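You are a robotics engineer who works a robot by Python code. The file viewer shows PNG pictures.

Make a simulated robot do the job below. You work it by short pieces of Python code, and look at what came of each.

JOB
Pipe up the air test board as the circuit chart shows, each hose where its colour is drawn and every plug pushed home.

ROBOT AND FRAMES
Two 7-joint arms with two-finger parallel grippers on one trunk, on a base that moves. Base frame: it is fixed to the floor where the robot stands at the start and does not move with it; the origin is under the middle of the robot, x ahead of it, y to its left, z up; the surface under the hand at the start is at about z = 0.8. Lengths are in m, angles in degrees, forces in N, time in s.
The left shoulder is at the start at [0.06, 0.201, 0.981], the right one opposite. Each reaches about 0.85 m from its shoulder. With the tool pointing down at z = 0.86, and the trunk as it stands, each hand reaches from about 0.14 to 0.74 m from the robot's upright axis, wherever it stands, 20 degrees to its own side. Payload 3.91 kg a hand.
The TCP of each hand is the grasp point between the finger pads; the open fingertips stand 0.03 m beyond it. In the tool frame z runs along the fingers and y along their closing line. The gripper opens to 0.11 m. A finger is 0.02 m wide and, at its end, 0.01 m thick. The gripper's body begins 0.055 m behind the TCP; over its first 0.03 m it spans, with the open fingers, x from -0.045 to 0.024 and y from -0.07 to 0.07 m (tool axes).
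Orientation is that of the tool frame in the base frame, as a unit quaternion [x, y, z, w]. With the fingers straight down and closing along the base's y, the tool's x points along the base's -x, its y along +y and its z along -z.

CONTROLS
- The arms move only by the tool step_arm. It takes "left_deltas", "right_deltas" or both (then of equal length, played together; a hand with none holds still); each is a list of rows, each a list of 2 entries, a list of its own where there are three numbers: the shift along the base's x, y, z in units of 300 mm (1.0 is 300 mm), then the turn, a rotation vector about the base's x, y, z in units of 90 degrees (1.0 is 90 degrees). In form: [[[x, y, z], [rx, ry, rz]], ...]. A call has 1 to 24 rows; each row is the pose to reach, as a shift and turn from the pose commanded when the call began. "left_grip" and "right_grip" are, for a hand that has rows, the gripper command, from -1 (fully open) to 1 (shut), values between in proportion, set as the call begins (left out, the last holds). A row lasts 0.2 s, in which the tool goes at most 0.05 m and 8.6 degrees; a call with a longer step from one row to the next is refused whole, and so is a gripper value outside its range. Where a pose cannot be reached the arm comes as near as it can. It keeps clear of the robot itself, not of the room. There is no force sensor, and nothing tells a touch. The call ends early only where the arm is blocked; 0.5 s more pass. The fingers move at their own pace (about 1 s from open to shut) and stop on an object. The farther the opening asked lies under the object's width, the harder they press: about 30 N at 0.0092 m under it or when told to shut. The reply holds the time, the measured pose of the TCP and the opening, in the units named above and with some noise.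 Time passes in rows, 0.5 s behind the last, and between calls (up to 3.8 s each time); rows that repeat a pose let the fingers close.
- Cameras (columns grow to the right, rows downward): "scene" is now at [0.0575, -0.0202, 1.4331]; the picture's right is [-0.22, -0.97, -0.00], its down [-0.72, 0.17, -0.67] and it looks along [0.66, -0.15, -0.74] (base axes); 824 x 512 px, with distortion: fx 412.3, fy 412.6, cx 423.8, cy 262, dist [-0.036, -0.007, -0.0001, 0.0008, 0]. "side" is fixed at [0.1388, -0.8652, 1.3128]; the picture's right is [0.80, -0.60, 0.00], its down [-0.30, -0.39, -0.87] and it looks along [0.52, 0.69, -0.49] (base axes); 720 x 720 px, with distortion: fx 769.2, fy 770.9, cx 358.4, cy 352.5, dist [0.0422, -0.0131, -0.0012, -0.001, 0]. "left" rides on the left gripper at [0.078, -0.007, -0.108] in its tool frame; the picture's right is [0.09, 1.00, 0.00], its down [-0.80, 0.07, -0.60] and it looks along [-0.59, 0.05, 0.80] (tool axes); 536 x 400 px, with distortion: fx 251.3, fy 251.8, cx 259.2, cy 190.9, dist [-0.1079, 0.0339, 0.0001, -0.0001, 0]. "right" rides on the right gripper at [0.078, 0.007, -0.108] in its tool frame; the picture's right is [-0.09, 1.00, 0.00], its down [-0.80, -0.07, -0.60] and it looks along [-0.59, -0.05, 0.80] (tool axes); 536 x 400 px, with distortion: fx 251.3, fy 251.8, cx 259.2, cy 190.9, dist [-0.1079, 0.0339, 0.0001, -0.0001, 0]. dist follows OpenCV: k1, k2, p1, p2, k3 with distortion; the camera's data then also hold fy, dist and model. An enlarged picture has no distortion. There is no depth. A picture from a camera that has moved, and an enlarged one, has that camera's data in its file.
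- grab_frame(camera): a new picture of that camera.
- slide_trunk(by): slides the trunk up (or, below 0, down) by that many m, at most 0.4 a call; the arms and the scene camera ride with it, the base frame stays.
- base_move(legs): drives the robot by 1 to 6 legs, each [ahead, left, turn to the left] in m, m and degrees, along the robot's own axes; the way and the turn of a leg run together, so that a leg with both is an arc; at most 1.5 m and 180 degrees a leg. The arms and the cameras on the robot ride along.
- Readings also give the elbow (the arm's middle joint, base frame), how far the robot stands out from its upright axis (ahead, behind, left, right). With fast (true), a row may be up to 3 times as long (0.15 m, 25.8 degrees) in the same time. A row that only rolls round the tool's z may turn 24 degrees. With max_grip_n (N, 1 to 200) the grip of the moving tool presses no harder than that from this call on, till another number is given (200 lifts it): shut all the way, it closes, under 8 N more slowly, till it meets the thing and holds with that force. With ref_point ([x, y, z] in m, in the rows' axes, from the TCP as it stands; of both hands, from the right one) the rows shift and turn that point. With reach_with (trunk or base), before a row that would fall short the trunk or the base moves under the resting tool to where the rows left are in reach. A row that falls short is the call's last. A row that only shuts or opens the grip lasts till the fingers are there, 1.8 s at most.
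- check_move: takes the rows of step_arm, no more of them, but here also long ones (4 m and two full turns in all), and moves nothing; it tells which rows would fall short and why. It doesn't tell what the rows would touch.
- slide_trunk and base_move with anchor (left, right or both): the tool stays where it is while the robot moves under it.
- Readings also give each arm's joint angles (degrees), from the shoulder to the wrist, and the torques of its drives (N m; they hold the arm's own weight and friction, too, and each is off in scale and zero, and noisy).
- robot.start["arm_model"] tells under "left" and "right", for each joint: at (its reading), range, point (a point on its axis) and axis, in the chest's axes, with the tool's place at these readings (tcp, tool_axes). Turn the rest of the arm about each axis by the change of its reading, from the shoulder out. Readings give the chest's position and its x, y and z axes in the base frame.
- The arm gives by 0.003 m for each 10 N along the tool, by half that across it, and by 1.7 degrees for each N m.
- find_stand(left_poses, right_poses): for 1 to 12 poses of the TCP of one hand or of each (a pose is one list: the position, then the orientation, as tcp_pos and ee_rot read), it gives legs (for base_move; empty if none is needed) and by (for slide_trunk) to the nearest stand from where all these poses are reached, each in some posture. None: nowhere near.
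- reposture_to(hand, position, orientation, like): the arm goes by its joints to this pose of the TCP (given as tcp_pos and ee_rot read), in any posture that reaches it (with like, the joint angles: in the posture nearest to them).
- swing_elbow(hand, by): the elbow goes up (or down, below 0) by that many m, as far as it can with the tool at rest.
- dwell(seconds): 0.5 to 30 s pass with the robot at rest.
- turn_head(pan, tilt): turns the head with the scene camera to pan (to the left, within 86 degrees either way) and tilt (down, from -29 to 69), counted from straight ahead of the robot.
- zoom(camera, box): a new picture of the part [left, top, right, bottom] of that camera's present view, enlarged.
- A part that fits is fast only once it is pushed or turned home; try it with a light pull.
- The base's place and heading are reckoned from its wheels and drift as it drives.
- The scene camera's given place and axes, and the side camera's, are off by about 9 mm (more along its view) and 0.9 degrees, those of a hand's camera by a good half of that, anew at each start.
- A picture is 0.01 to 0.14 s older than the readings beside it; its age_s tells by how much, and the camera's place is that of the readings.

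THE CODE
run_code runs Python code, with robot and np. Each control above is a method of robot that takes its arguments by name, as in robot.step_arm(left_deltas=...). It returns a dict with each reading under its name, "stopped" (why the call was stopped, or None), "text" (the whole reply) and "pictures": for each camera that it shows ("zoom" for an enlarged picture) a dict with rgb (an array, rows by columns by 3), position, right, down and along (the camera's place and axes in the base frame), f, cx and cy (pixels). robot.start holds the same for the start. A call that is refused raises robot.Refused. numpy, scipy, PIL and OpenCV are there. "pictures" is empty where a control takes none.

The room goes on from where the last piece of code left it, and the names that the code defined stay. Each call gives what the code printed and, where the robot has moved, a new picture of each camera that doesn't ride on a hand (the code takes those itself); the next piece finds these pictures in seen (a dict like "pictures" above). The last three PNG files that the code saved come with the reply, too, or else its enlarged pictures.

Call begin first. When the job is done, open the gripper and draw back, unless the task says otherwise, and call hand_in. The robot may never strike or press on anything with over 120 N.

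Request:
begin()

```text
The code runs in /workdir/runs/start0.
t: 0.0
left_tcp_pos: [0.4377, 0.0808, 1.1662]
left_ee_rot: [0.001, 1.0, -0.001, -0.001]
left_grip_width: 0.1098
left_joint angles: [-31.4, 24.1, 2.9, 62.6, -18.3, 104.2, 31.3]
left_joint torques: [-4.86, -6.57, 1.25, -7.29, 0.07, -0.01, 0.05]
left_elbow: [0.1778, 0.2402, 1.2933]
right_tcp_pos: [0.3562, -0.2681, 1.089]
right_ee_rot: [-0.001, 1.0, 0.0, -0.001]
right_grip_width: 0.1098
right_joint angles: [-12.6, -2.2, -3.5, 95.9, -19.9, 89.5, 9.7]
right_joint torques: [-2.06, -4.54, 2.21, -5.89, 0.0, 0.03, 0.07]
right_elbow: [0.0496, -0.3204, 1.2981]
trunk travel left (down, up): [-0.425, 0.165]
robot x, y, heading: [-0.0033, -0.0002, -0.1]
stands out: [0.49, 0.287, 0.317, 0.387]
chest position: [0.0005, 0.0008, 0.9798]
chest axes: [[1.0, 0.0, -0.0014], [0.0, 1.0, 0.0005], [0.0014, -0.0005, 1.0]]
head pan, tilt: [-12.9, 47.6]
at 0 s; pictures: scene, side
```

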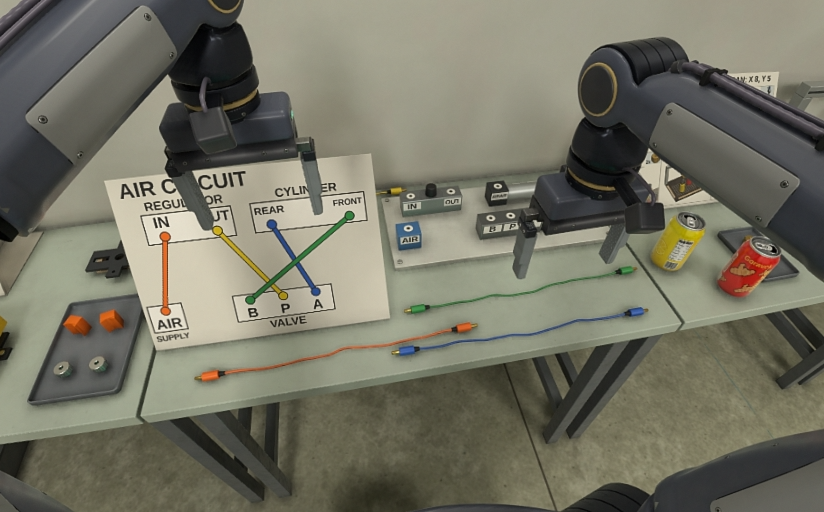

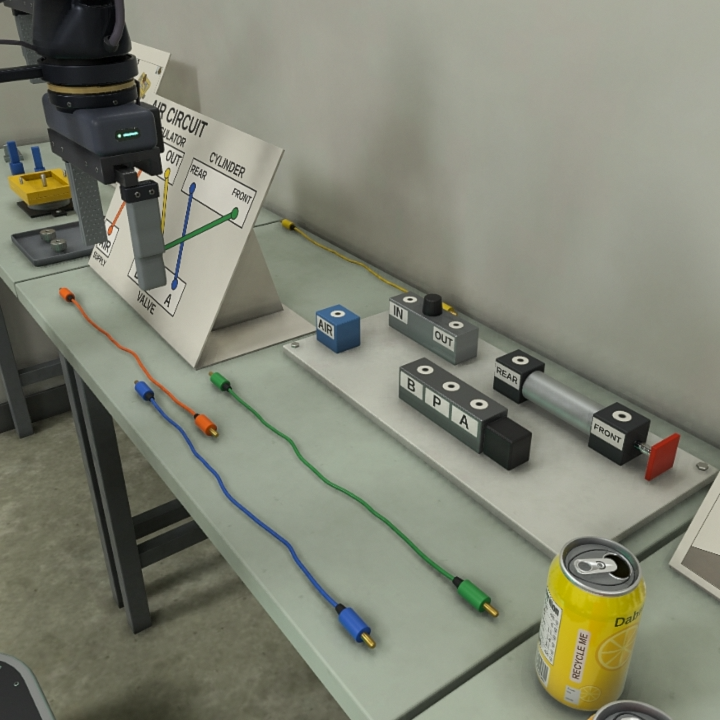

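```python
import pprint
print(robot.start.keys())
pprint.pprint(robot.start['arm_model'])
print({k:{kk:vv for kk,vv in v.items() if kk!='rgb'} for k,v in robot.start['pictures'].items()})
r=robot.zoom(camera='scene',box=[90,140,400,360])
r=robot.zoom(camera='side',box=[260,200,720,560])
r=robot.zoom(camera='scene',box=[360,150,680,370])
print(r['text'])
```

```text
dict_keys(['stopped', 'text', 't', 'left_tcp_pos', 'left_ee_rot', 'left_grip_width', 'left_joint angles', 'left_joint torques', 'left_elbow', 'right_tcp_pos', 'right_ee_rot', 'right_grip_width', 'right_joint angles', 'right_joint torques', 'right_elbow', 'trunk travel left (down, up)', 'robot x, y, heading', 'stands out', 'chest position', 'chest axes', 'head pan, tilt', 'pictures', 'arm_model'])
{'left': {'at': [-31.38, 24.13, 2.88, 62.61, -18.25, 104.16, 31.31],
          'axis': [[-0.0013, 0.3433, 0.9392],
                   [0.5211, 0.8019, -0.2924],
                   [-0.3477, -0.1134, -0.9307],
                   [0.5595, 0.7714, -0.3031],
                   [-0.828, 0.5037, -0.2464],
                   [0.5196, 0.8544, 0.0005],
                   [-0.0018, 0.0005, 1.0]],
          'point': [[0.0589, 0.1466, -0.1509],
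                    [0.0587, 0.2019, 0.0002],
                    [0.0939, 0.2134, 0.0946],
                    [0.1762, 0.2402, 0.3148],
                    [0.2589, 0.1899, 0.3394],
                    [0.4345, 0.083, 0.3917],
                    [0.4346, 0.083, 0.3217]],
          'range': [[-129.0, 129.0],
                    [-84.0, 118.0],
                    [-147.0, 147.0],
                    [2.0, 152.0],
                    [-164.0, 164.0],
                    [-115.0, 115.0],
                    [-172.0, 172.0]],
          'slides': [False, False, False, False, False, False, False],
          'tcp': [0.4349, 0.0829, 0.1867],
          'tool_axes': [[-1.0, -0.0001, -0.0018],
                        [-0.0001, 1.0, -0.0005],
                        [0.0018, -0.0005, -1.0]]},
 'right': {'at': [-12.55, -2.18, -3.55, 95.92, -19.93, 89.54, 9.74],
           'axis': [[0.0013, 0.3425, -0.9395],
                    [-0.2178, 0.9171, 0.334],
                    [-0.0384, -0.35, 0.936],
                    [-0.157, 0.9271, 0.3403],
                    [0.9856, 0.1692, -0.0064],
                    [-0.1692, 0.9856, -0.0006],
                    [0.0018, -0.0003, -1.0]],
           'point': [[0.0589, -0.1458, -0.1508],
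                     [0.0587, -0.201, 0.0004],
                     [0.0548, -0.2365, 0.0953],
                     [0.0457, -0.3193, 0.3168],
                     [0.1441, -0.3024, 0.3161],
                     [0.3532, -0.2665, 0.3147],
                     [0.3533, -0.2665, 0.2447]],
           'range': [[-129.0, 129.0],
                     [-84.0, 118.0],
                     [-147.0, 147.0],
                     [2.0, 152.0],
                     [-164.0, 164.0],
                     [-115.0, 115.0],
                     [-172.0, 172.0]],
           'slides': [False, False, False, False, False, False, False],
           'tcp': [0.3535, -0.2665, 0.1097],
           'tool_axes': [[-1.0, 0.0, -0.0018],
                         [0.0, 1.0, -0.0003],
                         [0.0018, -0.0003, -1.0]]}}
{'scene': {'position': array([ 0.0575, -0.0202,  1.4331]), 'right': array([-2.233e-01, -9.747e-01, -1.000e-04]), 'down': array([-0.7213,  0.1653, -0.6726]), 'along': array([ 0.6556, -0.1501, -0.74  ]), 'f': 412.3, 'cx': 423.8, 'cy': 262.0, 'fy': 412.6, 'dist': array([-0.036 , -0.007 , -0.0001,  0.0008,  0.    ]), 'model': 'radial', 'age_s': 0.049}, 'right': {'position': array([ 0.2788, -0.26  ,  1.1978]), 'right': array([ 8.90e-02,  9.96e-01, -4.00e-04]), 'down': array([ 0.8021, -0.0714,  0.593 ]), 'along': array([ 0.5906, -0.0531, -0.8052]), 'f': 251.3, 'cx': 259.2, 'cy': 190.9, 'fy': 251.8, 'dist': array([-1.079e-01,  3.390e-02,  1.000e-04, -1.000e-04,  0.000e+00]), 'model': 'radial', 'age_s': 0.023}, 'left': {'position': array([0.3593, 0.0751, 1.2756]), 'right': array([-0.0882,  0.9961, -0.    ]), 'down': array([0.802 , 0.071 , 0.5932]), 'along': array([ 0.5909,  0.0523, -0.805 ]), 'f': 251.3, 'cx': 259.2, 'cy': 190.9, 'fy': 251.8, 'dist': array([-1.079e-01,  3.390e-02,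  1.000e-04, -1.000e-04,  0.000e+00]), 'model': 'radial', 'age_s': 0.039}, 'side': {'position': array([ 0.1388, -0.8652,  1.3128]), 'right': array([ 0.7979, -0.6029,  0.    ]), 'down': array([-0.298 , -0.3944, -0.8693]), 'along': array([ 0.524 ,  0.6935, -0.4943]), 'f': 769.2, 'cx': 358.4, 'cy': 352.5, 'fy': 770.9, 'dist': array([ 0.0422, -0.0131, -0.0012, -0.001 ,  0.    ]), 'model': 'radial', 'age_s': 0.094}}
2.28 times; it has an f, cx and cy of its own
at 0 s; pictures: 002_zoom.png, 003_zoom.png, 004_zoom.png
```

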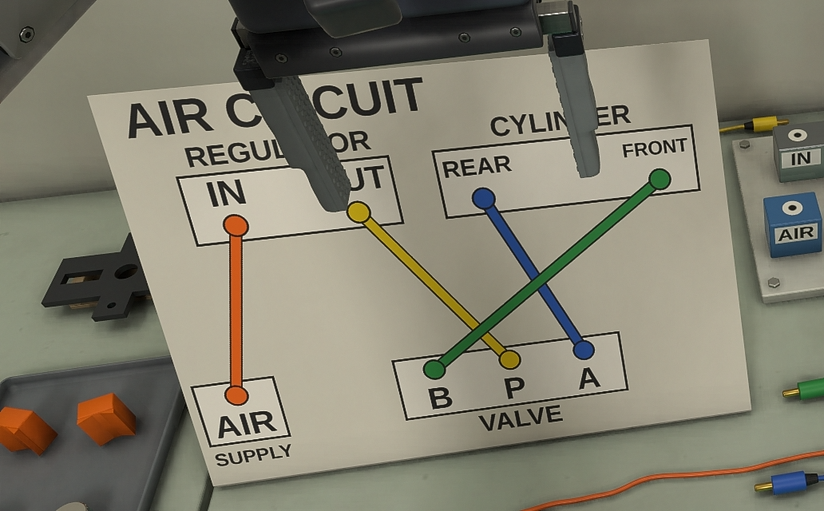

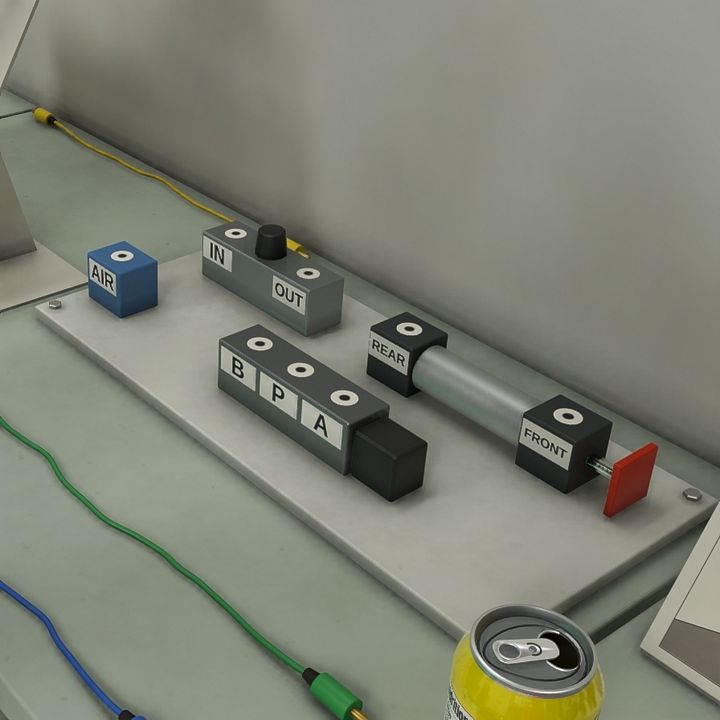

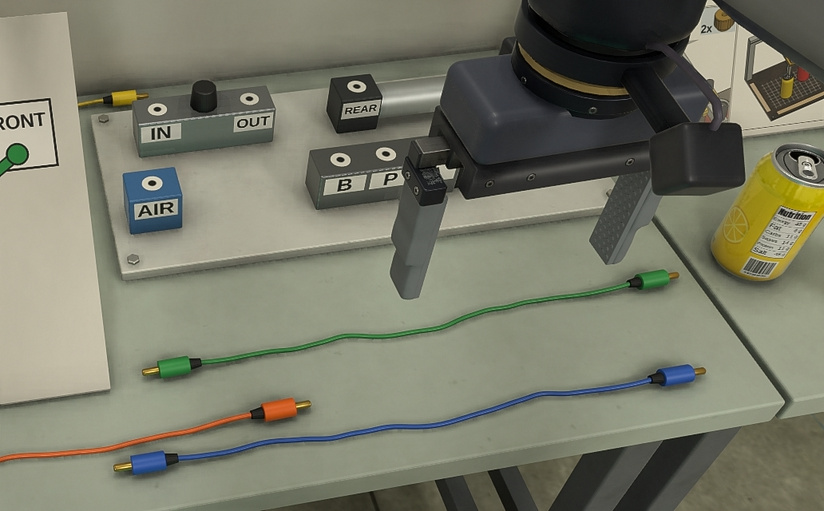

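```python
import cv2
from PIL import Image
from scipy.spatial.transform import Rotation as Rot
np.set_printoptions(precision=4,suppress=True,linewidth=150)
def Kd(p):
    K=np.array([[p['f'],0,p['cx']],[0,p.get('fy',p['f']),p['cy']],[0,0,1.]])
    d=np.array(p['dist'],float) if p.get('dist') is not None else np.zeros(5)
    return K,d
def Rc(p):
    M=np.stack([p['right'],p['down'],p['along']],1).astype(float)
    U,_,Vt=np.linalg.svd(M); return U@Vt
def ray(p,uv):
    K,d=Kd(p)
    x=cv2.undistortPointsIter(np.array([[uv]],float),K,d,None,None,(3,50,1e-9))[0,0]
    v=Rc(p)@np.array([x[0],x[1],1.]); return np.array(p['position'],float),v/np.linalg.norm(v)
def onz(p,uv,z):
    o,v=ray(p,uv); return o+v*(z-o[2])/v[2]
def proj(p,X):
    K,d=Kd(p); X=np.atleast_2d(X); Xc=(X-p['position'])@Rc(p)
    return cv2.projectPoints(Xc,np.zeros(3),np.zeros(3),K,d)[0][:,0]
def tri(obs):
    A=np.zeros((3,3));b=np.zeros(3);rs=[]
    for p,uv in obs:
        o,v=ray(p,uv);M=np.eye(3)-np.outer(v,v);A+=M;b+=M@o;rs.append((o,M))
    X=np.linalg.solve(A,b)
    return X,[np.linalg.norm(M@(X-o)) for o,M in rs]
S0=robot.start['pictures']
sc,sd=S0['scene'],S0['side']
for n,a,b in [('AIR',(409,227),(338,313)),('IN',(412,196),(409,299)),('OUT',(451,191),(456,325)),('B',(489,217),(425,370)),('P',(510,215),(451,386)),('REAR',(498,185),(521,360)),
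  ('gL',(417,309),(220,381)),('gR',(624,270),(473,595)),('bL',(406,350),(144,390)),('bR',(636,312),(354,625)),('oL',(209,376),(66,295)),('oR',(463,327),(205,424)),('yR',(394,191),(447,307))]:
    print(n,*tri([(sc,a),(sd,b)]))
print('yL',onz(sd,(288,225),0.807))
Image.fromarray(S0['left']['rgb']).resize((1072,800)).save('l.png')
Image.fromarray(S0['right']['rgb']).resize((1072,800)).save('r.png')
```

```text
AIR [ 0.6633 -0.1283  0.8598] [np.float64(0.0017949345857754349), np.float64(0.0017949345857753705)]
IN [ 0.7616 -0.1548  0.8603] [np.float64(0.0001346859414325784), np.float64(0.00013468594143235138)]
OUT [ 0.764  -0.2445  0.857 ] [np.float64(0.00017260112271935736), np.float64(0.00017260112271916953)]
B [ 0.6635 -0.3     0.854 ] [np.float64(0.0008960212813791213), np.float64(0.0008960212813789378)]
P [ 0.6608 -0.3457  0.8547] [np.float64(0.00042866009578214717), np.float64(0.0004286600957824753)]
REAR [ 0.7631 -0.3555  0.8565] [np.float64(0.0008602086932560539), np.float64(0.0008602086932563311)]
gL [ 0.4963 -0.1082  0.808 ] [np.float64(0.002405272086250176), np.float64(0.0024052720862503523)]
gR [ 0.5051 -0.5445  0.8005] [np.float64(0.00047423944971134075), np.float64(0.00047423944971126784)]
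bL [ 0.4139 -0.0714  0.8089] [np.float64(0.004017773466085935), np.float64(0.004017773466086079)]
bR [ 0.4038 -0.5088  0.8016] [np.float64(0.0001735636172195839), np.float64(0.00017356361721952539)]
oL [0.4332 0.2546 0.8096] [np.float64(0.006796643493237431), np.float64(0.0067966434932373344)]
oR [ 0.439  -0.1801  0.8075] [np.float64(0.0028993577989341692), np.float64(0.0028993577989342126)]
yR [ 0.8582 -0.1288  0.8075] [np.float64(0.0017170634332367956), np.float64(0.0017170634332367904)]
yL [0.8601 0.3077 0.807 ]
at 0 s; pictures: l.png, r.png
```

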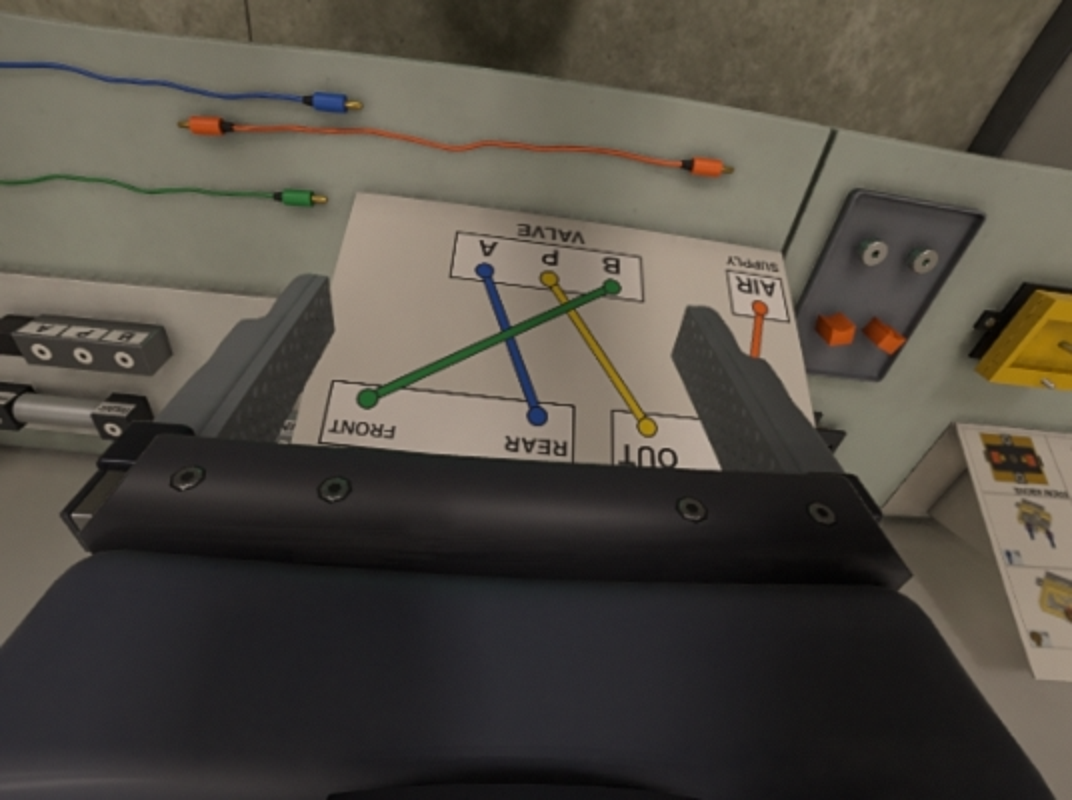

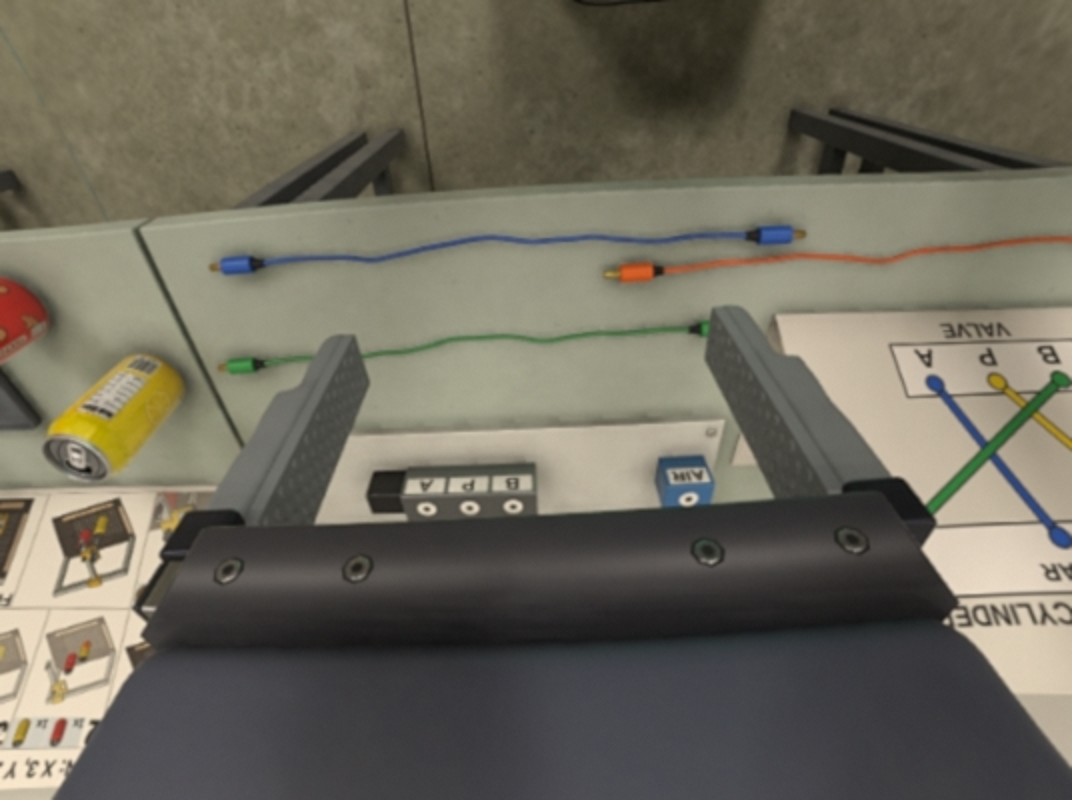

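```python
def save(p,name,scale=1):
    im=Image.fromarray(p['rgb'] if isinstance(p,dict) else p)
    if scale!=1: im=im.resize((int(im.width*scale),int(im.height*scale)),Image.LANCZOS)
    im.save(name)
def zoom(cam,box):
    return robot.zoom(camera=cam,box=[float(b) for b in box])['pictures']['zoom']
def grab(cam):
    return robot.grab_frame(camera=cam)['pictures'][cam]
z1=zoom('side',[400,530,520,650]); save(z1,'a.png')
z2=zoom('side',[390,320,510,440]); save(z2,'b.png')
z3=zoom('side',[230,170,470,410]); save(z3,'c.png')
print({k:v for k,v in z1.items() if k!='rgb'})
```

```text
{'position': array([ 0.1388, -0.8652,  1.3128]), 'right': array([ 0.7979, -0.6029,  0.    ]), 'down': array([-0.298 , -0.3944, -0.8693]), 'along': array([ 0.524 ,  0.6935, -0.4943]), 'f': 4629.6, 'cx': -250.2, 'cy': -1061.1, 'age_s': 0.094}
at 0 s; pictures: a.png, b.png, c.png
```

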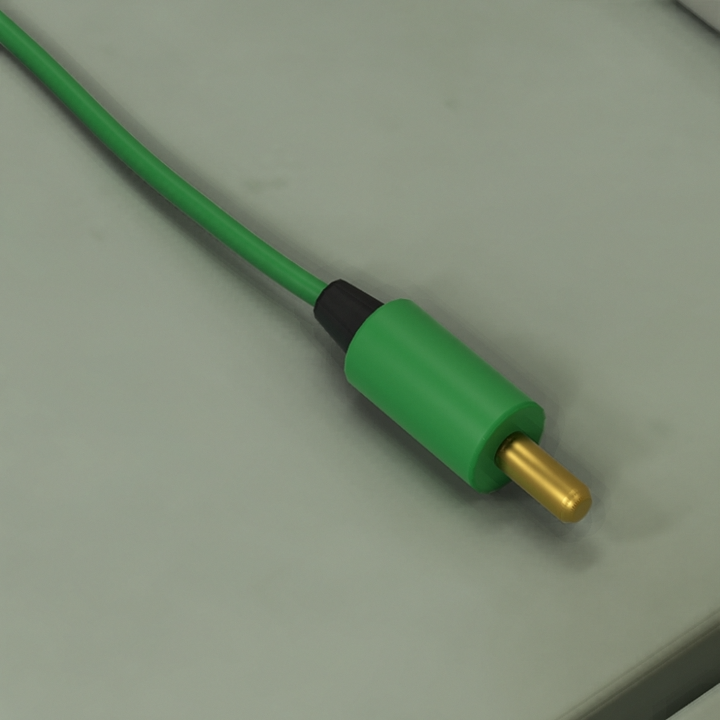

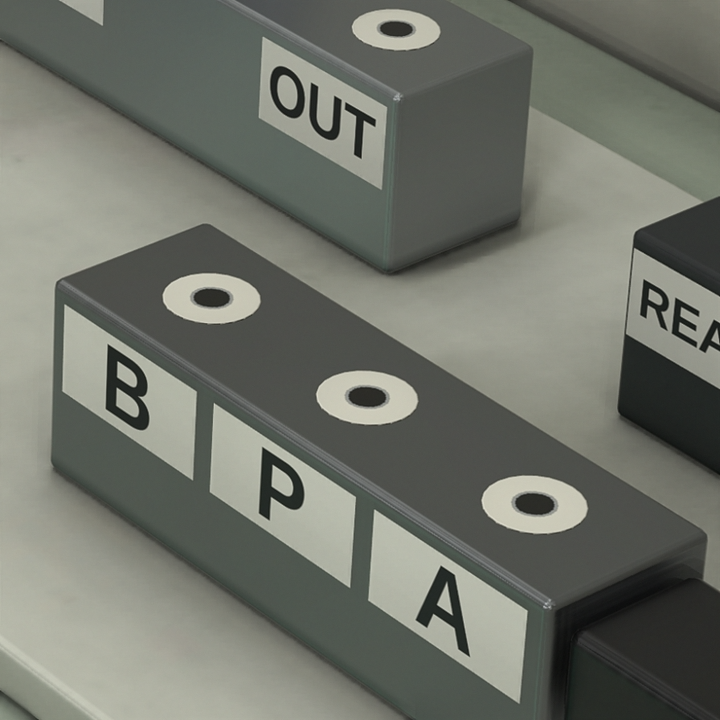

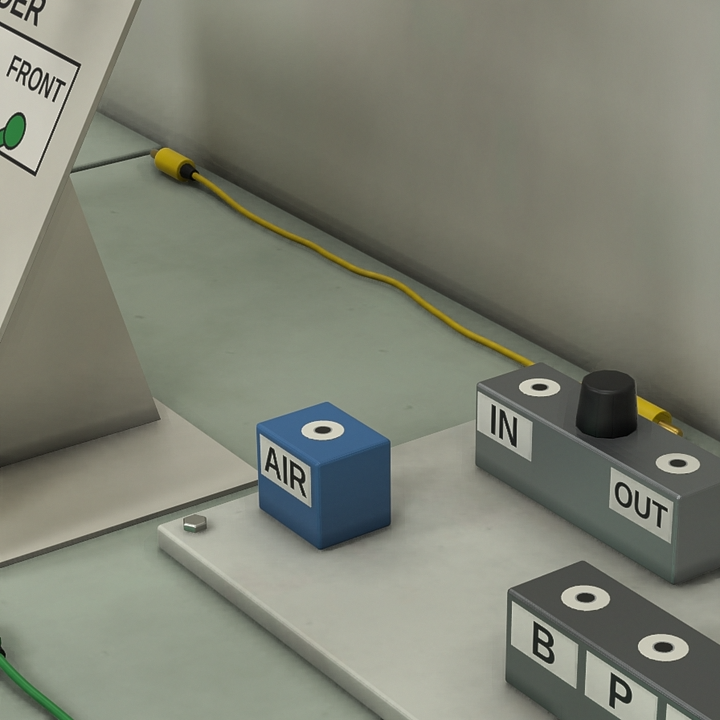

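```python
ST={'last':robot.start}
CMD={}
def upd(r):
    ST['last']=r; return r
def meas(h,r=None):
    r=r or ST['last']; return np.array(r[h+'_tcp_pos'],float),Rot.from_quat(r[h+'_ee_rot'])
def sync():
    for h in('left','right'): CMD[h]=meas(h)
sync()
r=upd(robot.turn_head(pan=-13,tilt=69))
print(r['text'])
p=grab('scene'); save(p,'a.png',1.5)
print(robot.grab_frame(camera='left').keys())
```

```text
t: 1.2
left_tcp_pos: [0.4379, 0.0805, 1.1666]
left_ee_rot: [0.001, 1.0, 0.0, -0.001]
left_grip_width: 0.1098
left_joint angles: [-31.4, 24.3, 2.9, 62.4, -18.3, 104.3, 31.3]
left_joint torques: [-4.89, -6.58, 1.2, -7.38, 0.05, -0.03, 0.07]
left_elbow: [0.1772, 0.2396, 1.294]
right_tcp_pos: [0.3563, -0.2684, 1.0893]
right_ee_rot: [-0.001, 1.0, 0.001, -0.001]
right_grip_width: 0.1098
right_joint angles: [-12.5, -2.1, -3.6, 95.8, -19.9, 89.6, 9.7]
right_joint torques: [-2.04, -4.68, 2.31, -5.86, -0.01, 0.03, 0.04]
right_elbow: [0.0471, -0.32, 1.2954]
trunk travel left (down, up): [-0.425, 0.165]
robot x, y, heading: [-0.0033, -0.0002, -0.1]
stands out: [0.49, 0.287, 0.317, 0.387]
chest position: [0.0005, 0.0008, 0.9798]
chest axes: [[1.0, 0.0, -0.0014], [0.0, 1.0, 0.0005], [0.0014, -0.0005, 1.0]]
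head pan, tilt: [-12.9, 68.8]
dict_keys(['stopped', 'text', 'taken', 'pictures'])
at 1 s; pictures: scene, side, a.png
```

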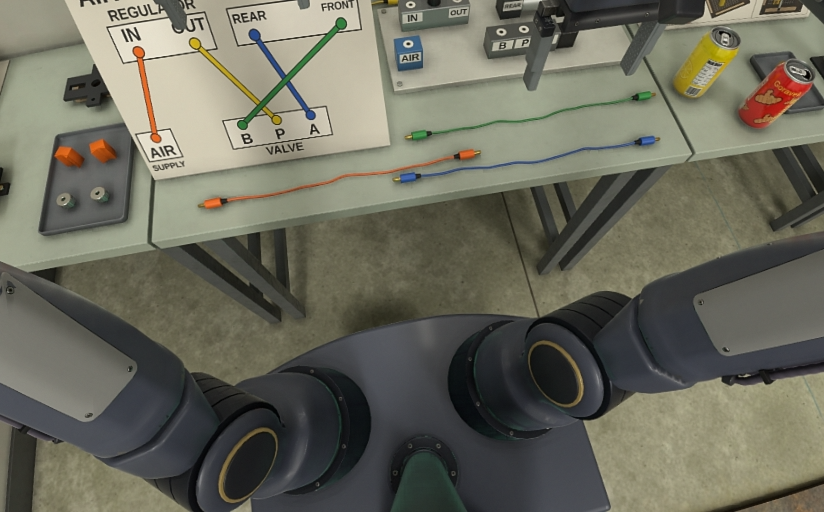

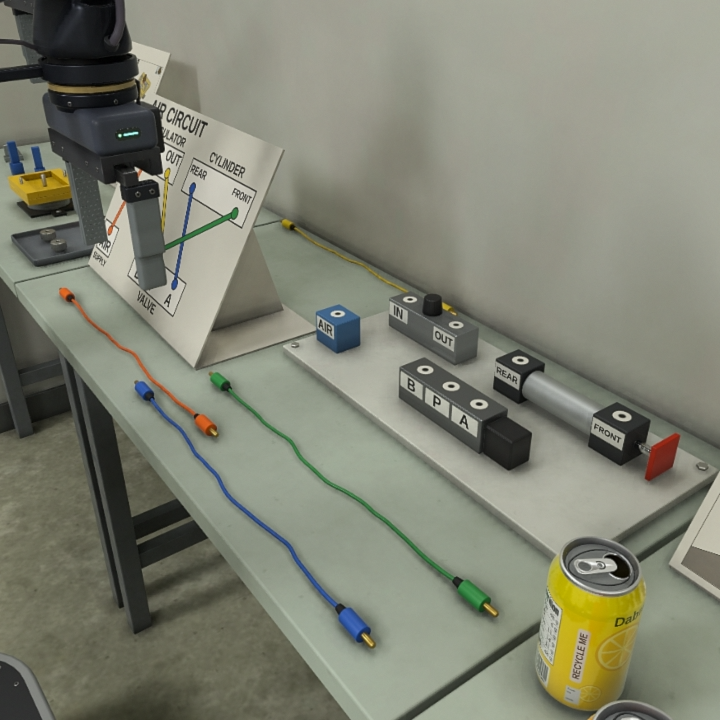

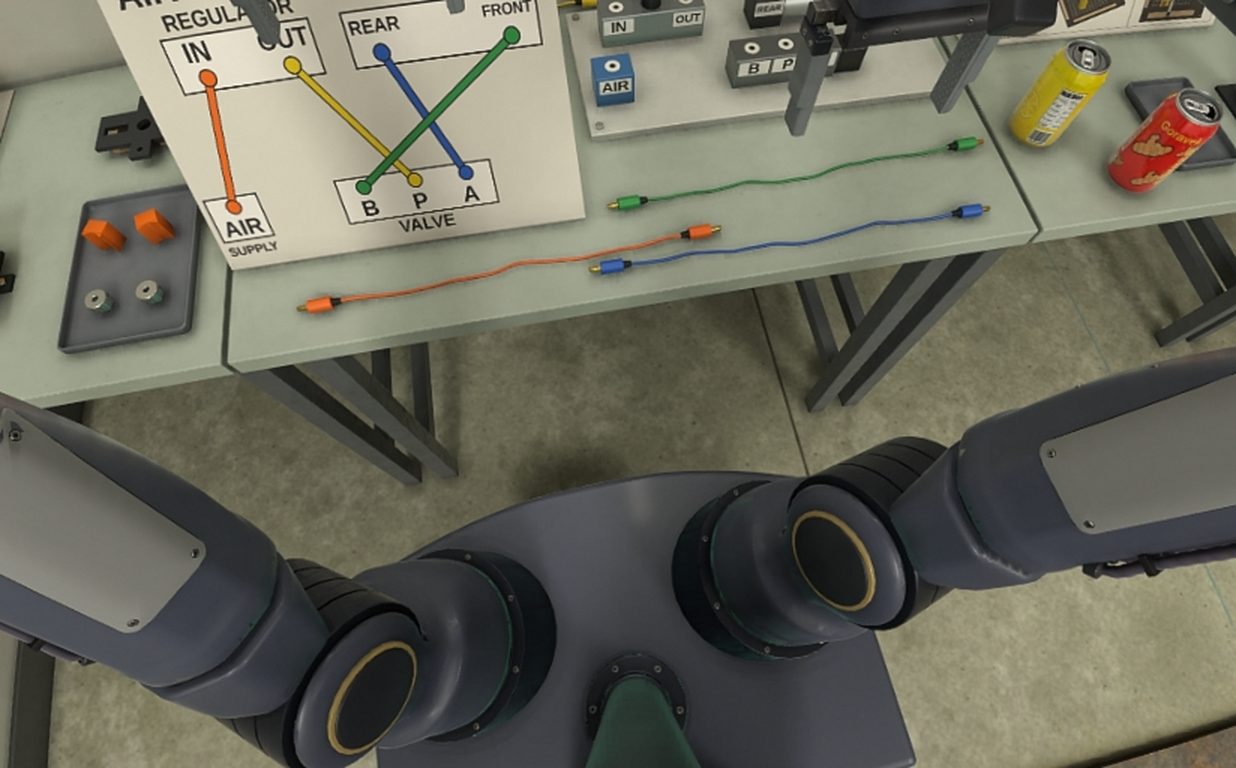

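```python
p69=p
for n,uv,z in [('deck front',(400,320),0.83),('deck front2',(470,315),0.83),('table FL',(153,246),0.8),('table FR',(690,160),0.8),('leg L1',(275,323),0),('leg L2',(300,318),0),('leg R1',(542,275),0),('leg R2',(563,270),0),
 ('chart FL',(155,180),0.8),('chart FR',(389,145),0.8),('board FL',(394,90),0.812),('canY',(690,88),0.8),('canR',(757,118),0.8)]:
    print(n,onz(p69,uv,z))
print('chart TR',tri([(sc,(372,153)),(sd,(284,149))]))
print('chart base back',onz(sd,(315,327),0.802),onz(sd,(283,303),0.802))
print('table back',onz(sd,(264,208),0.8),onz(sd,(500,331),0.8),onz(sc,(560,175),0.8),onz(sc,(60,226),0.8))
print('board',onz(sd,(283,346),0.812),onz(sd,(718,470),0.812),onz(sc,(378,197),0.812))
print('can top',tri([(sc,(687,220)),(sd,(600,563))]))
AM=robot.start['arm_model']
def fk_chain(h,q):
    m=AM[h]; R=np.eye(3); t=np.zeros(3); pts=[];axs=[]
    for i in range(7):
        a=np.array(m['axis'][i]);a/=np.linalg.norm(a);pt=np.array(m['point'][i])
        pts.append(R@pt+t);axs.append(R@a)
        Ri=Rot.from_rotvec(a*np.radians(q[i]-m['at'][i])).as_matrix()
        t=R@(pt-Ri@pt)+t; R=R@Ri
    return R@np.array(m['tcp'])+t, R@np.array(m['tool_axes']).T, np.array(pts),np.array(axs)
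def chest(r=None):
    r=r or ST['last']; return np.array(r['chest position']),np.array(r['chest axes']).T
for h in('left','right'):
    P,R,pts,axs=fk_chain(h,ST['last'][h+'_joint angles']); c,C=chest()
    print(h,C@P+c,meas(h)[0]); print((pts@C.T+c))
```

```text
deck front [ 0.1693 -0.011   0.83  ]
deck front2 [ 0.1541 -0.1099  0.83  ]
table FL [0.3849 0.3578 0.8   ]
table FR [ 0.3428 -0.5705  0.8   ]
leg L1 [0.4546 0.4201 0.    ]
leg L2 [0.4531 0.3324 0.    ]
leg R1 [ 0.4159 -0.541   0.    ]
leg R2 [ 0.417  -0.6222  0.    ]
chart FL [0.5131 0.3566 0.8   ]
chart FR [ 0.4898 -0.0557  0.8   ]
board FL [ 0.6001 -0.0876  0.812 ]
canY [ 0.4959 -0.649   0.8   ]
canR [ 0.4029 -0.7456  0.8   ]
chart TR (array([ 0.6299, -0.0666,  1.065 ]), [np.float64(0.0005434840106474665), np.float64(0.0005434840106476586)])
chart base back [ 0.6752 -0.0527  0.802 ] [0.6804 0.0408 0.802 ]
table back [0.8837 0.4342 0.8   ] [ 0.8795 -0.2177  0.8   ] [ 0.8356 -0.5592  0.8   ] [0.9206 0.6593 0.8   ]
board [ 0.5999 -0.0879  0.812 ] [ 0.8181 -0.5819  0.812 ] [ 0.8358 -0.0866  0.812 ]
can top (array([ 0.5179, -0.6463,  0.9094]), [np.float64(0.0023689101846582944), np.float64(0.002368910184658708)])
left [0.4361 0.0832 1.166 ] [0.4379 0.0805 1.1666]
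[[0.0592 0.1475 0.8289]
 [0.0592 0.2027 0.98  ]
 [0.0948 0.214  1.0743]
 [0.1779 0.2402 1.2943]
 [0.2606 0.1899 1.3188]
 [0.4362 0.0829 1.371 ]
 [0.4361 0.083  1.301 ]]
right [ 0.3545 -0.2662  1.0889] [ 0.3563 -0.2684  1.0893]
[[ 0.0592 -0.1449  0.8288]
 [ 0.0592 -0.2002  0.98  ]
 [ 0.0556 -0.2357  1.0749]
 [ 0.0471 -0.3186  1.2964]
 [ 0.1455 -0.3018  1.2956]
 [ 0.3547 -0.2663  1.2939]
 [ 0.3546 -0.2663  1.2239]]
at 1 s; pictures: none, as the robot has not moved
```

```python
upd(robot.turn_head(pan=-75,tilt=40)); pR=grab('scene'); save(pR,'a.png',1.4)
upd(robot.turn_head(pan=75,tilt=40)); pL=grab('scene'); save(pL,'b.png',1.4)
upd(robot.turn_head(pan=-13,tilt=45))
```

```text
at 8 s; pictures: scene, side, a.png, b.png
```

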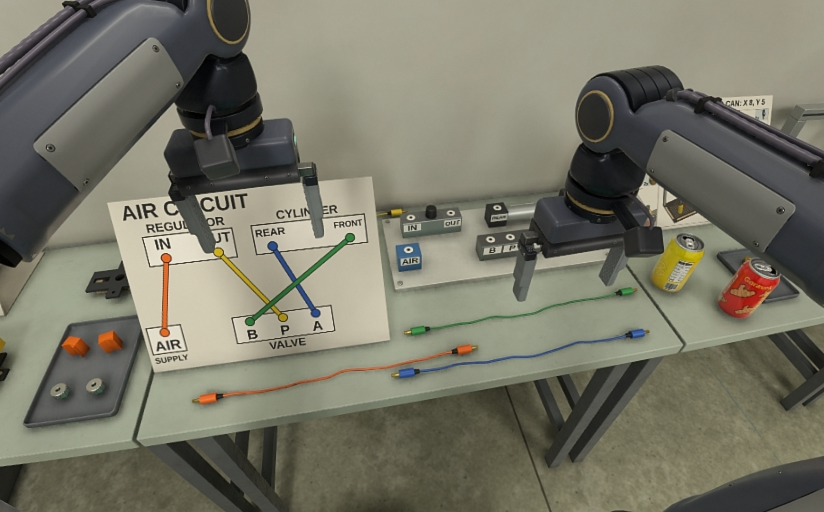

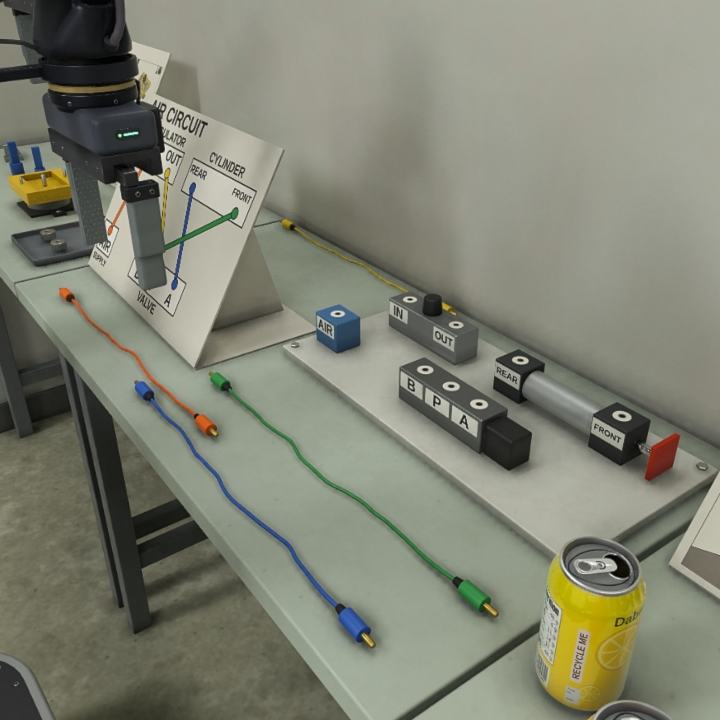

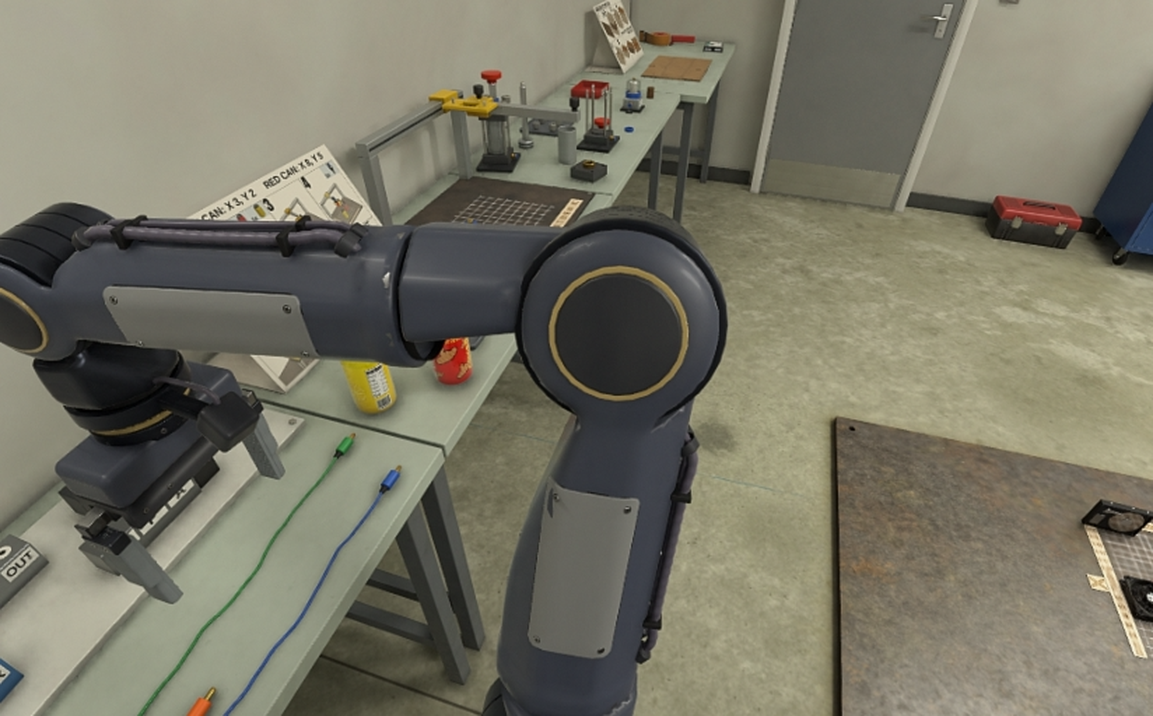

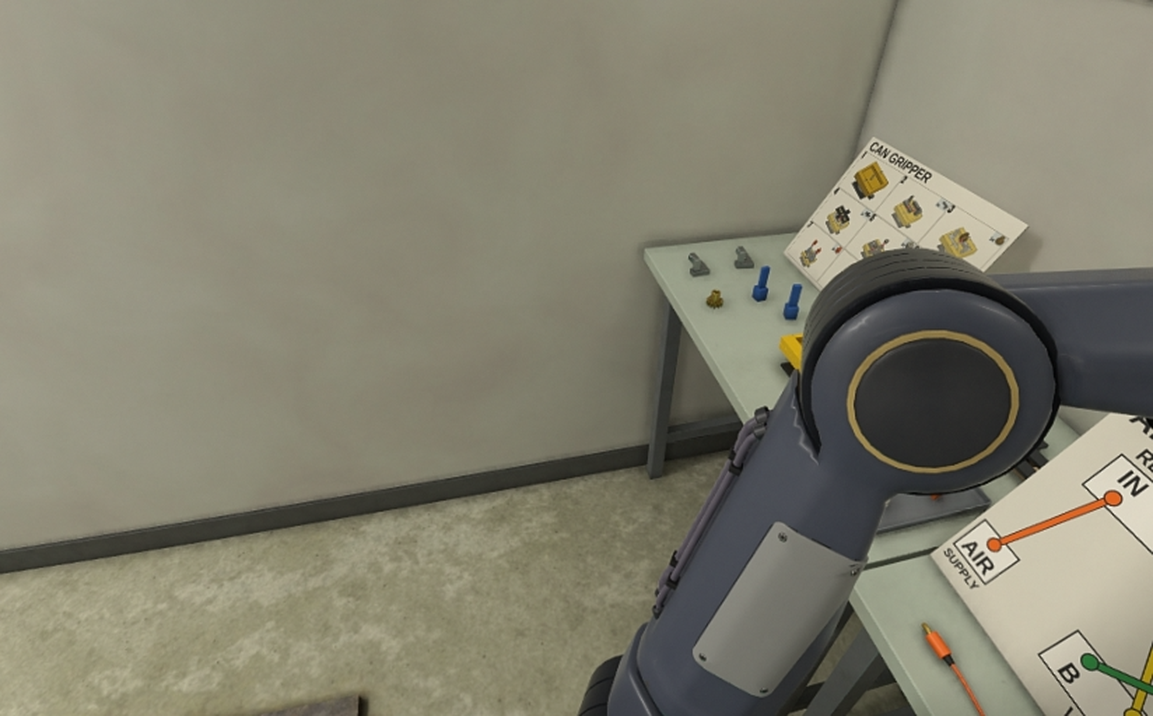

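```python
for uv in [(836,420),(1153,485),(840,716)]:
    print('plate',onz(pR,np.array(uv)/1.4,0),onz(pR,np.array(uv)/1.4,0.8))
print('plateL',onz(pL,np.array((360,697))/1.4,0),onz(pL,np.array((360,697))/1.4,0.8))
a=onz(pL,np.array((0,572))/1.4,0);b=onz(pL,np.array((640,467))/1.4,0);print(a,b)
print('table corner',onz(pL,np.array((643,249))/1.4,0.8),onz(pL,np.array((790,234))/1.4,0.8))
for uv in [(897,2),(858,145)]:
    o,v=ray(pL,np.array(uv)/1.4)
    d=(b-a)[:2];n=np.array([-d[1],d[0]]);n/=np.linalg.norm(n)
    t=((a-o)[:2]@n+0.012)/(v[:2]@n);print('corner',o+t*v)
z=zoom('side',[560,340,720,500]);save(z,'a.png')
```

```text
plate [-0.4622 -1.6928  0.    ] [-0.2083 -0.8068  0.8   ]
plate [-1.47   -1.6483  0.    ] [-0.6583 -0.787   0.8   ]
plate [-0.4281 -0.6977  0.    ] [-0.1931 -0.3626  0.8   ]
plateL [-0.4003  0.7336  0.    ] [-0.1806  0.3779  0.8   ]
[-1.4399  1.3152  0.    ] [0.4566 1.2283 0.    ]
table corner [0.415  1.2099 0.8   ] [0.782  1.1896 0.8   ]
corner [0.9297 1.2186 1.2809]
corner [0.9296 1.2186 0.9923]
at 8 s; pictures: a.png
```

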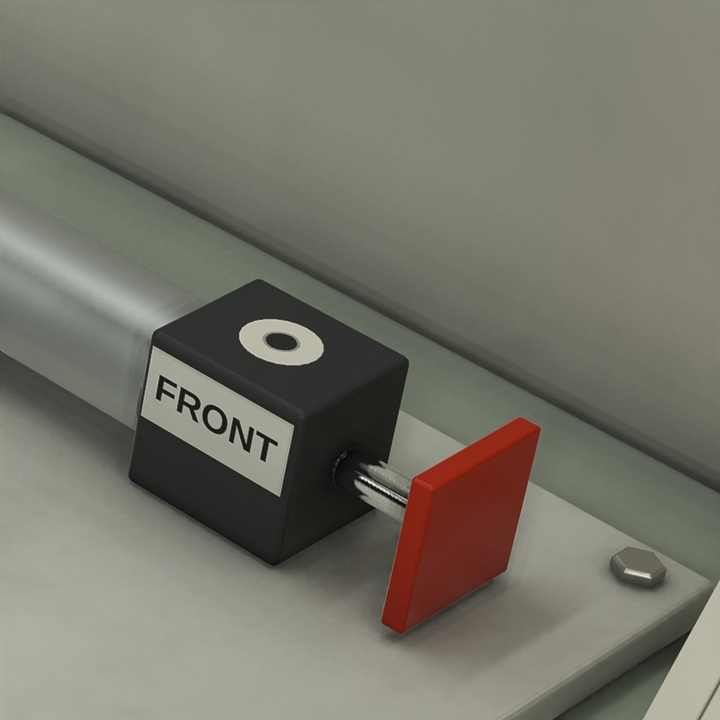

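```python
from scipy.optimize import least_squares
UP=np.array([0,0,1.])
def unit(v): v=np.array(v,float); return v/np.linalg.norm(v)
def Rxz(x,z):
    z=unit(z);x=np.array(x,float);x=unit(x-z*(x@z));return Rot.from_matrix(np.stack([x,np.cross(z,x),z],1))
def Rpick(pdir,al):
    p=unit([pdir[0],pdir[1],0]);a=np.radians(al)
    return Rxz(np.sin(a)*p+np.cos(a)*UP,np.cos(a)*p-np.sin(a)*UP)
def Rins(yaw,al):
    # yaw: heading in which the fingers point (0 = +x)
    f=np.array([np.cos(np.radians(yaw)),np.sin(np.radians(yaw)),0]);a=np.radians(al)
    return Rxz(-np.sin(a)*UP-np.cos(a)*f,-np.cos(a)*UP+np.sin(a)*f)
def ik(h,P,R,c,q0,C=np.eye(3),w=0.002):
    rg=np.array(AM[h]['range']);Pl=C.T@(P-c);Rl=C.T@R.as_matrix();q0=np.clip(q0,rg[:,0]+3.1,rg[:,1]-3.1)
    def f(q):
        p,r,_,_=fk_chain(h,q)
        return np.r_[(p-Pl)*10,Rot.from_matrix(r@Rl.T).as_rotvec()*2,w*np.radians(q-q0)]
    s=least_squares(f,q0,bounds=(rg[:,0]+3,rg[:,1]-3),max_nfev=60)
    return s.x,np.linalg.norm(s.fun[:6])
q0={h:np.array(AM[h]['at']) for h in AM}
c=np.array([0.03,-0.2,0.98])
for n,P,R in [('bR',(0.404,-0.49,0.825),Rpick((0,-1),35)),('gR',(0.505,-0.525,0.825),Rpick((0,-1),35)),('oR',(0.44,-0.16,0.825),Rpick((0,-1),35)),
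   ('bL',(0.414,-0.09,0.825),Rpick((0,1),35)),('gL',(0.496,-0.13,0.825),Rpick((0,1),35)),('oL',(0.433,0.235,0.825),Rpick((0,1),35)),
   ('toward me',(0.48,-0.35,0.825),Rpick((-1,0),35)),('toward me45',(0.48,-0.35,0.825),Rpick((-1,-1),35)),('toward me-45',(0.48,-0.25,0.825),Rpick((-1,1),35)),
   ('REAR',(0.745,-0.355,0.895),Rins(0,35)),('FRONT',(0.745,-0.51,0.895),Rins(0,35)),('IN',(0.745,-0.155,0.895),Rins(0,35)),('AIR',(0.645,-0.128,0.895),Rins(20,35)),('A',(0.645,-0.39,0.895),Rins(0,35))]:
    for h in('left','right'):
        q,e=ik(h,np.array(P),R,c,q0[h]);print(n,h,np.round(q),round(e,3),np.round(fk_chain(h,q)[2][3]+c,2))
```

```text
bR left [-36.  66.   9.  92.  90.  18.  42.] 0.0 [ 0.34 -0.12  1.17]
bR right [-15.  45.  -5. 120. -74.  75. -16.] 0.0 [ 0.32 -0.42  1.23]
gR left [-34.  76.   8.  64.  49.  27.  82.] 0.0 [ 0.36 -0.14  1.12]
gR right [-11.  50. -10. 100. -74.  73. -33.] 0.0 [ 0.34 -0.43  1.2 ]
oR left [ -0.  42.  -4. 114.  61.  45.  35.] 0.0 [0.31 0.09 1.22]
oR right [-45.  77.   3.  68. -45. 103. -23.] 0.0 [ 0.32 -0.21  1.13]
bL left [-31.  60.   6. 100. -55.  91. -14.] 0.0 [ 0.34 -0.08  1.19]
bL right [-15.  51.   6. 113.  83.  28.  30.] 0.0 [ 0.34 -0.41  1.21]
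gL left [-32.  69.   2.  77. -55.  96. -27.] 0.0 [ 0.36 -0.11  1.15]
gL right [-6. 53.  8. 99. 56. 34. 52.] 0.0 [ 0.36 -0.45  1.18]
oL left [ -3.  40. -18. 114. -88.  61. -28.] 0.0 [0.31 0.08 1.23]
oL right [-47.  85.   9.  53.  42.  22.  99.] 0.0 [ 0.32 -0.18  1.09]
toward me left [-25.  90.  18.  28.   0. 112.  45.] 0.25 [ 0.39 -0.13  1.03]
toward me right [ -5.  67.  -2.  60.  -8. 110.  14.] 0.0 [ 0.4  -0.42  1.11]
toward me45 left [-17.  74.  11.  60.  23.  75.  62.] 0.0 [ 0.4  -0.05  1.1 ]
toward me45 right [-18.  68.  -3.  68. -33. 106. -12.] 0.0 [ 0.39 -0.35  1.13]
toward me-45 left [-44.  85. -27.  45.   0. 112. -14.] 0.275 [ 0.33 -0.21  1.09]
toward me-45 right [-2. 59.  1. 76. 21. 83. 44.] 0.0 [ 0.38 -0.45  1.15]
REAR left [-34.  92. -11.   5. -26.  66.  37.] 0.015 [ 0.37 -0.18  1.04]
REAR right [-12.  53.  -9.  65. -28.  32.  23.] 0.0 [ 0.35 -0.42  1.19]
FRONT left [-45.  99. -92.   5.  55.  55.  44.] 0.725 [ 0.33 -0.24  1.01]
FRONT right [  8.  48.  -0.  62. -21.  33.  -0.] 0.0 [ 0.34 -0.51  1.18]
IN left [-21.  60.  -7.  59. -36.  38.  37.] 0.0 [ 0.36 -0.04  1.18]
IN right [-30.  69. -11.  46. -31.  45.  40.] 0.0 [ 0.36 -0.3   1.15]
AIR left [-36.  50. -20.  84. -46.  37.  74.] 0.0 [ 0.3  -0.06  1.24]
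AIR right [-34.  54.  -8.  77. -32.  27.  31.] 0.0 [ 0.32 -0.33  1.22]
A left [-46.  73.  -9.  48. -37.  51.  60.] 0.0 [ 0.31 -0.18  1.15]
A right [-17.  37. -17.  93. -31.  19.  27.] 0.0 [ 0.28 -0.44  1.25]
at 8 s; pictures: none, as the robot has not moved
```

```python
r=upd(robot.base_move(legs=[[0.03,-0.2,0]])); print(r['text']); sync()
upd(robot.turn_head(pan=-8,tilt=45))
def rows_for(h,targets,vmax=0.04,wmax=7.0,hold=0):
    P0,R0=CMD[h]; P,R=P0,R0; rows=[];poses=[]
    for Pt,Rt in targets:
        Pt=np.array(Pt,float); rv=(Rt*R.inv()).as_rotvec()
        n=max(1,int(np.ceil(np.linalg.norm(Pt-P)/vmax-1e-9)),int(np.ceil(np.degrees(np.linalg.norm(rv))/wmax-1e-9)))
        for i in range(1,n+1):
            poses.append((P+(Pt-P)*i/n,Rot.from_rotvec(rv*i/n)*R))
        P,R=Pt,Rt
    poses+= [poses[-1]]*hold
    return poses
def enc(P0,R0,poses):
    return [[((p-P0)/0.3).tolist(),((r*R0.inv()).as_rotvec()/(np.pi/2)).tolist()] for p,r in poses]
def gcmd(w): return float(np.clip(1-2*w/0.11,-1,1))
def path(h,targets,vmax=0.04,wmax=7.0,hold=0,grip=None,verbose=True,**kw):
    poses=rows_for(h,targets,vmax,wmax,hold)
    for k in range(0,len(poses),22):
        ch=poses[k:k+22]; a={h+'_deltas':enc(*CMD[h],ch)}
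        if grip is not None: a[h+'_grip']=grip
        r=upd(robot.step_arm(**a,**kw))
        CMD[h]=ch[-1]
        P,R=meas(h); e=np.linalg.norm(P-CMD[h][0]); er=np.degrees((R*CMD[h][1].inv()).magnitude())
        if r['stopped'] or e>0.012 or er>4:
            print('!! stopped',r['stopped'],e,er);print(r['text']); CMD[h]=meas(h); raise RuntimeError('move short')
    if verbose: print(h,P,'err mm',np.round((P-CMD[h][0])*1000,1),'deg',round(er,2),'w',r[h+'_grip_width'],'q',r[h+'_joint angles'])
    return r
def move(h,P=None,R=None,d=None,**kw):
    P=CMD[h][0] if P is None else np.array(P,float)
    if d is not None: P=P+np.array(d,float)
    return path(h,[(P,CMD[h][1] if R is None else R)],**kw)
def check(h,targets):
    r=robot.check_move(**{h+'_deltas':enc(*CMD[h],[(np.array(p,float),r) for p,r in targets])}); print(r['text'])
check('right',[((0.55,-0.36,1.08),Rins(0,0))])
```

```text
t: 9.7
left_tcp_pos: [0.4683, -0.1268, 1.167]
left_ee_rot: [0.001, 1.0, 0.0, -0.001]
left_grip_width: 0.1098
left_joint angles: [-31.4, 24.2, 2.9, 62.6, -18.2, 104.2, 31.3]
left_joint torques: [-4.94, -6.35, 1.41, -7.62, 0.05, 0.0, 0.04]
left_elbow: [0.2075, 0.031, 1.295]
right_tcp_pos: [0.3888, -0.4763, 1.0899]
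right_ee_rot: [-0.001, 1.0, 0.001, -0.001]
right_grip_width: 0.1098
right_joint angles: [-12.5, -2.1, -3.6, 95.8, -19.9, 89.6, 9.7]
right_joint torques: [-2.03, -4.43, 2.17, -6.2, 0.0, 0.01, 0.05]
right_elbow: [0.0787, -0.5276, 1.2966]
trunk travel left (down, up): [-0.425, 0.165]
robot x, y, heading: [0.0319, -0.2093, -0.1]
stands out: [0.49, 0.287, 0.317, 0.387]
chest position: [0.0325, -0.2094, 0.9815]
chest axes: [[1.0, -0.0003, -0.0014], [0.0003, 1.0, 0.0007], [0.0014, -0.0007, 1.0]]
head pan, tilt: [-12.9, 45.0]
every row is in reach
at 11 s; pictures: scene, side
```

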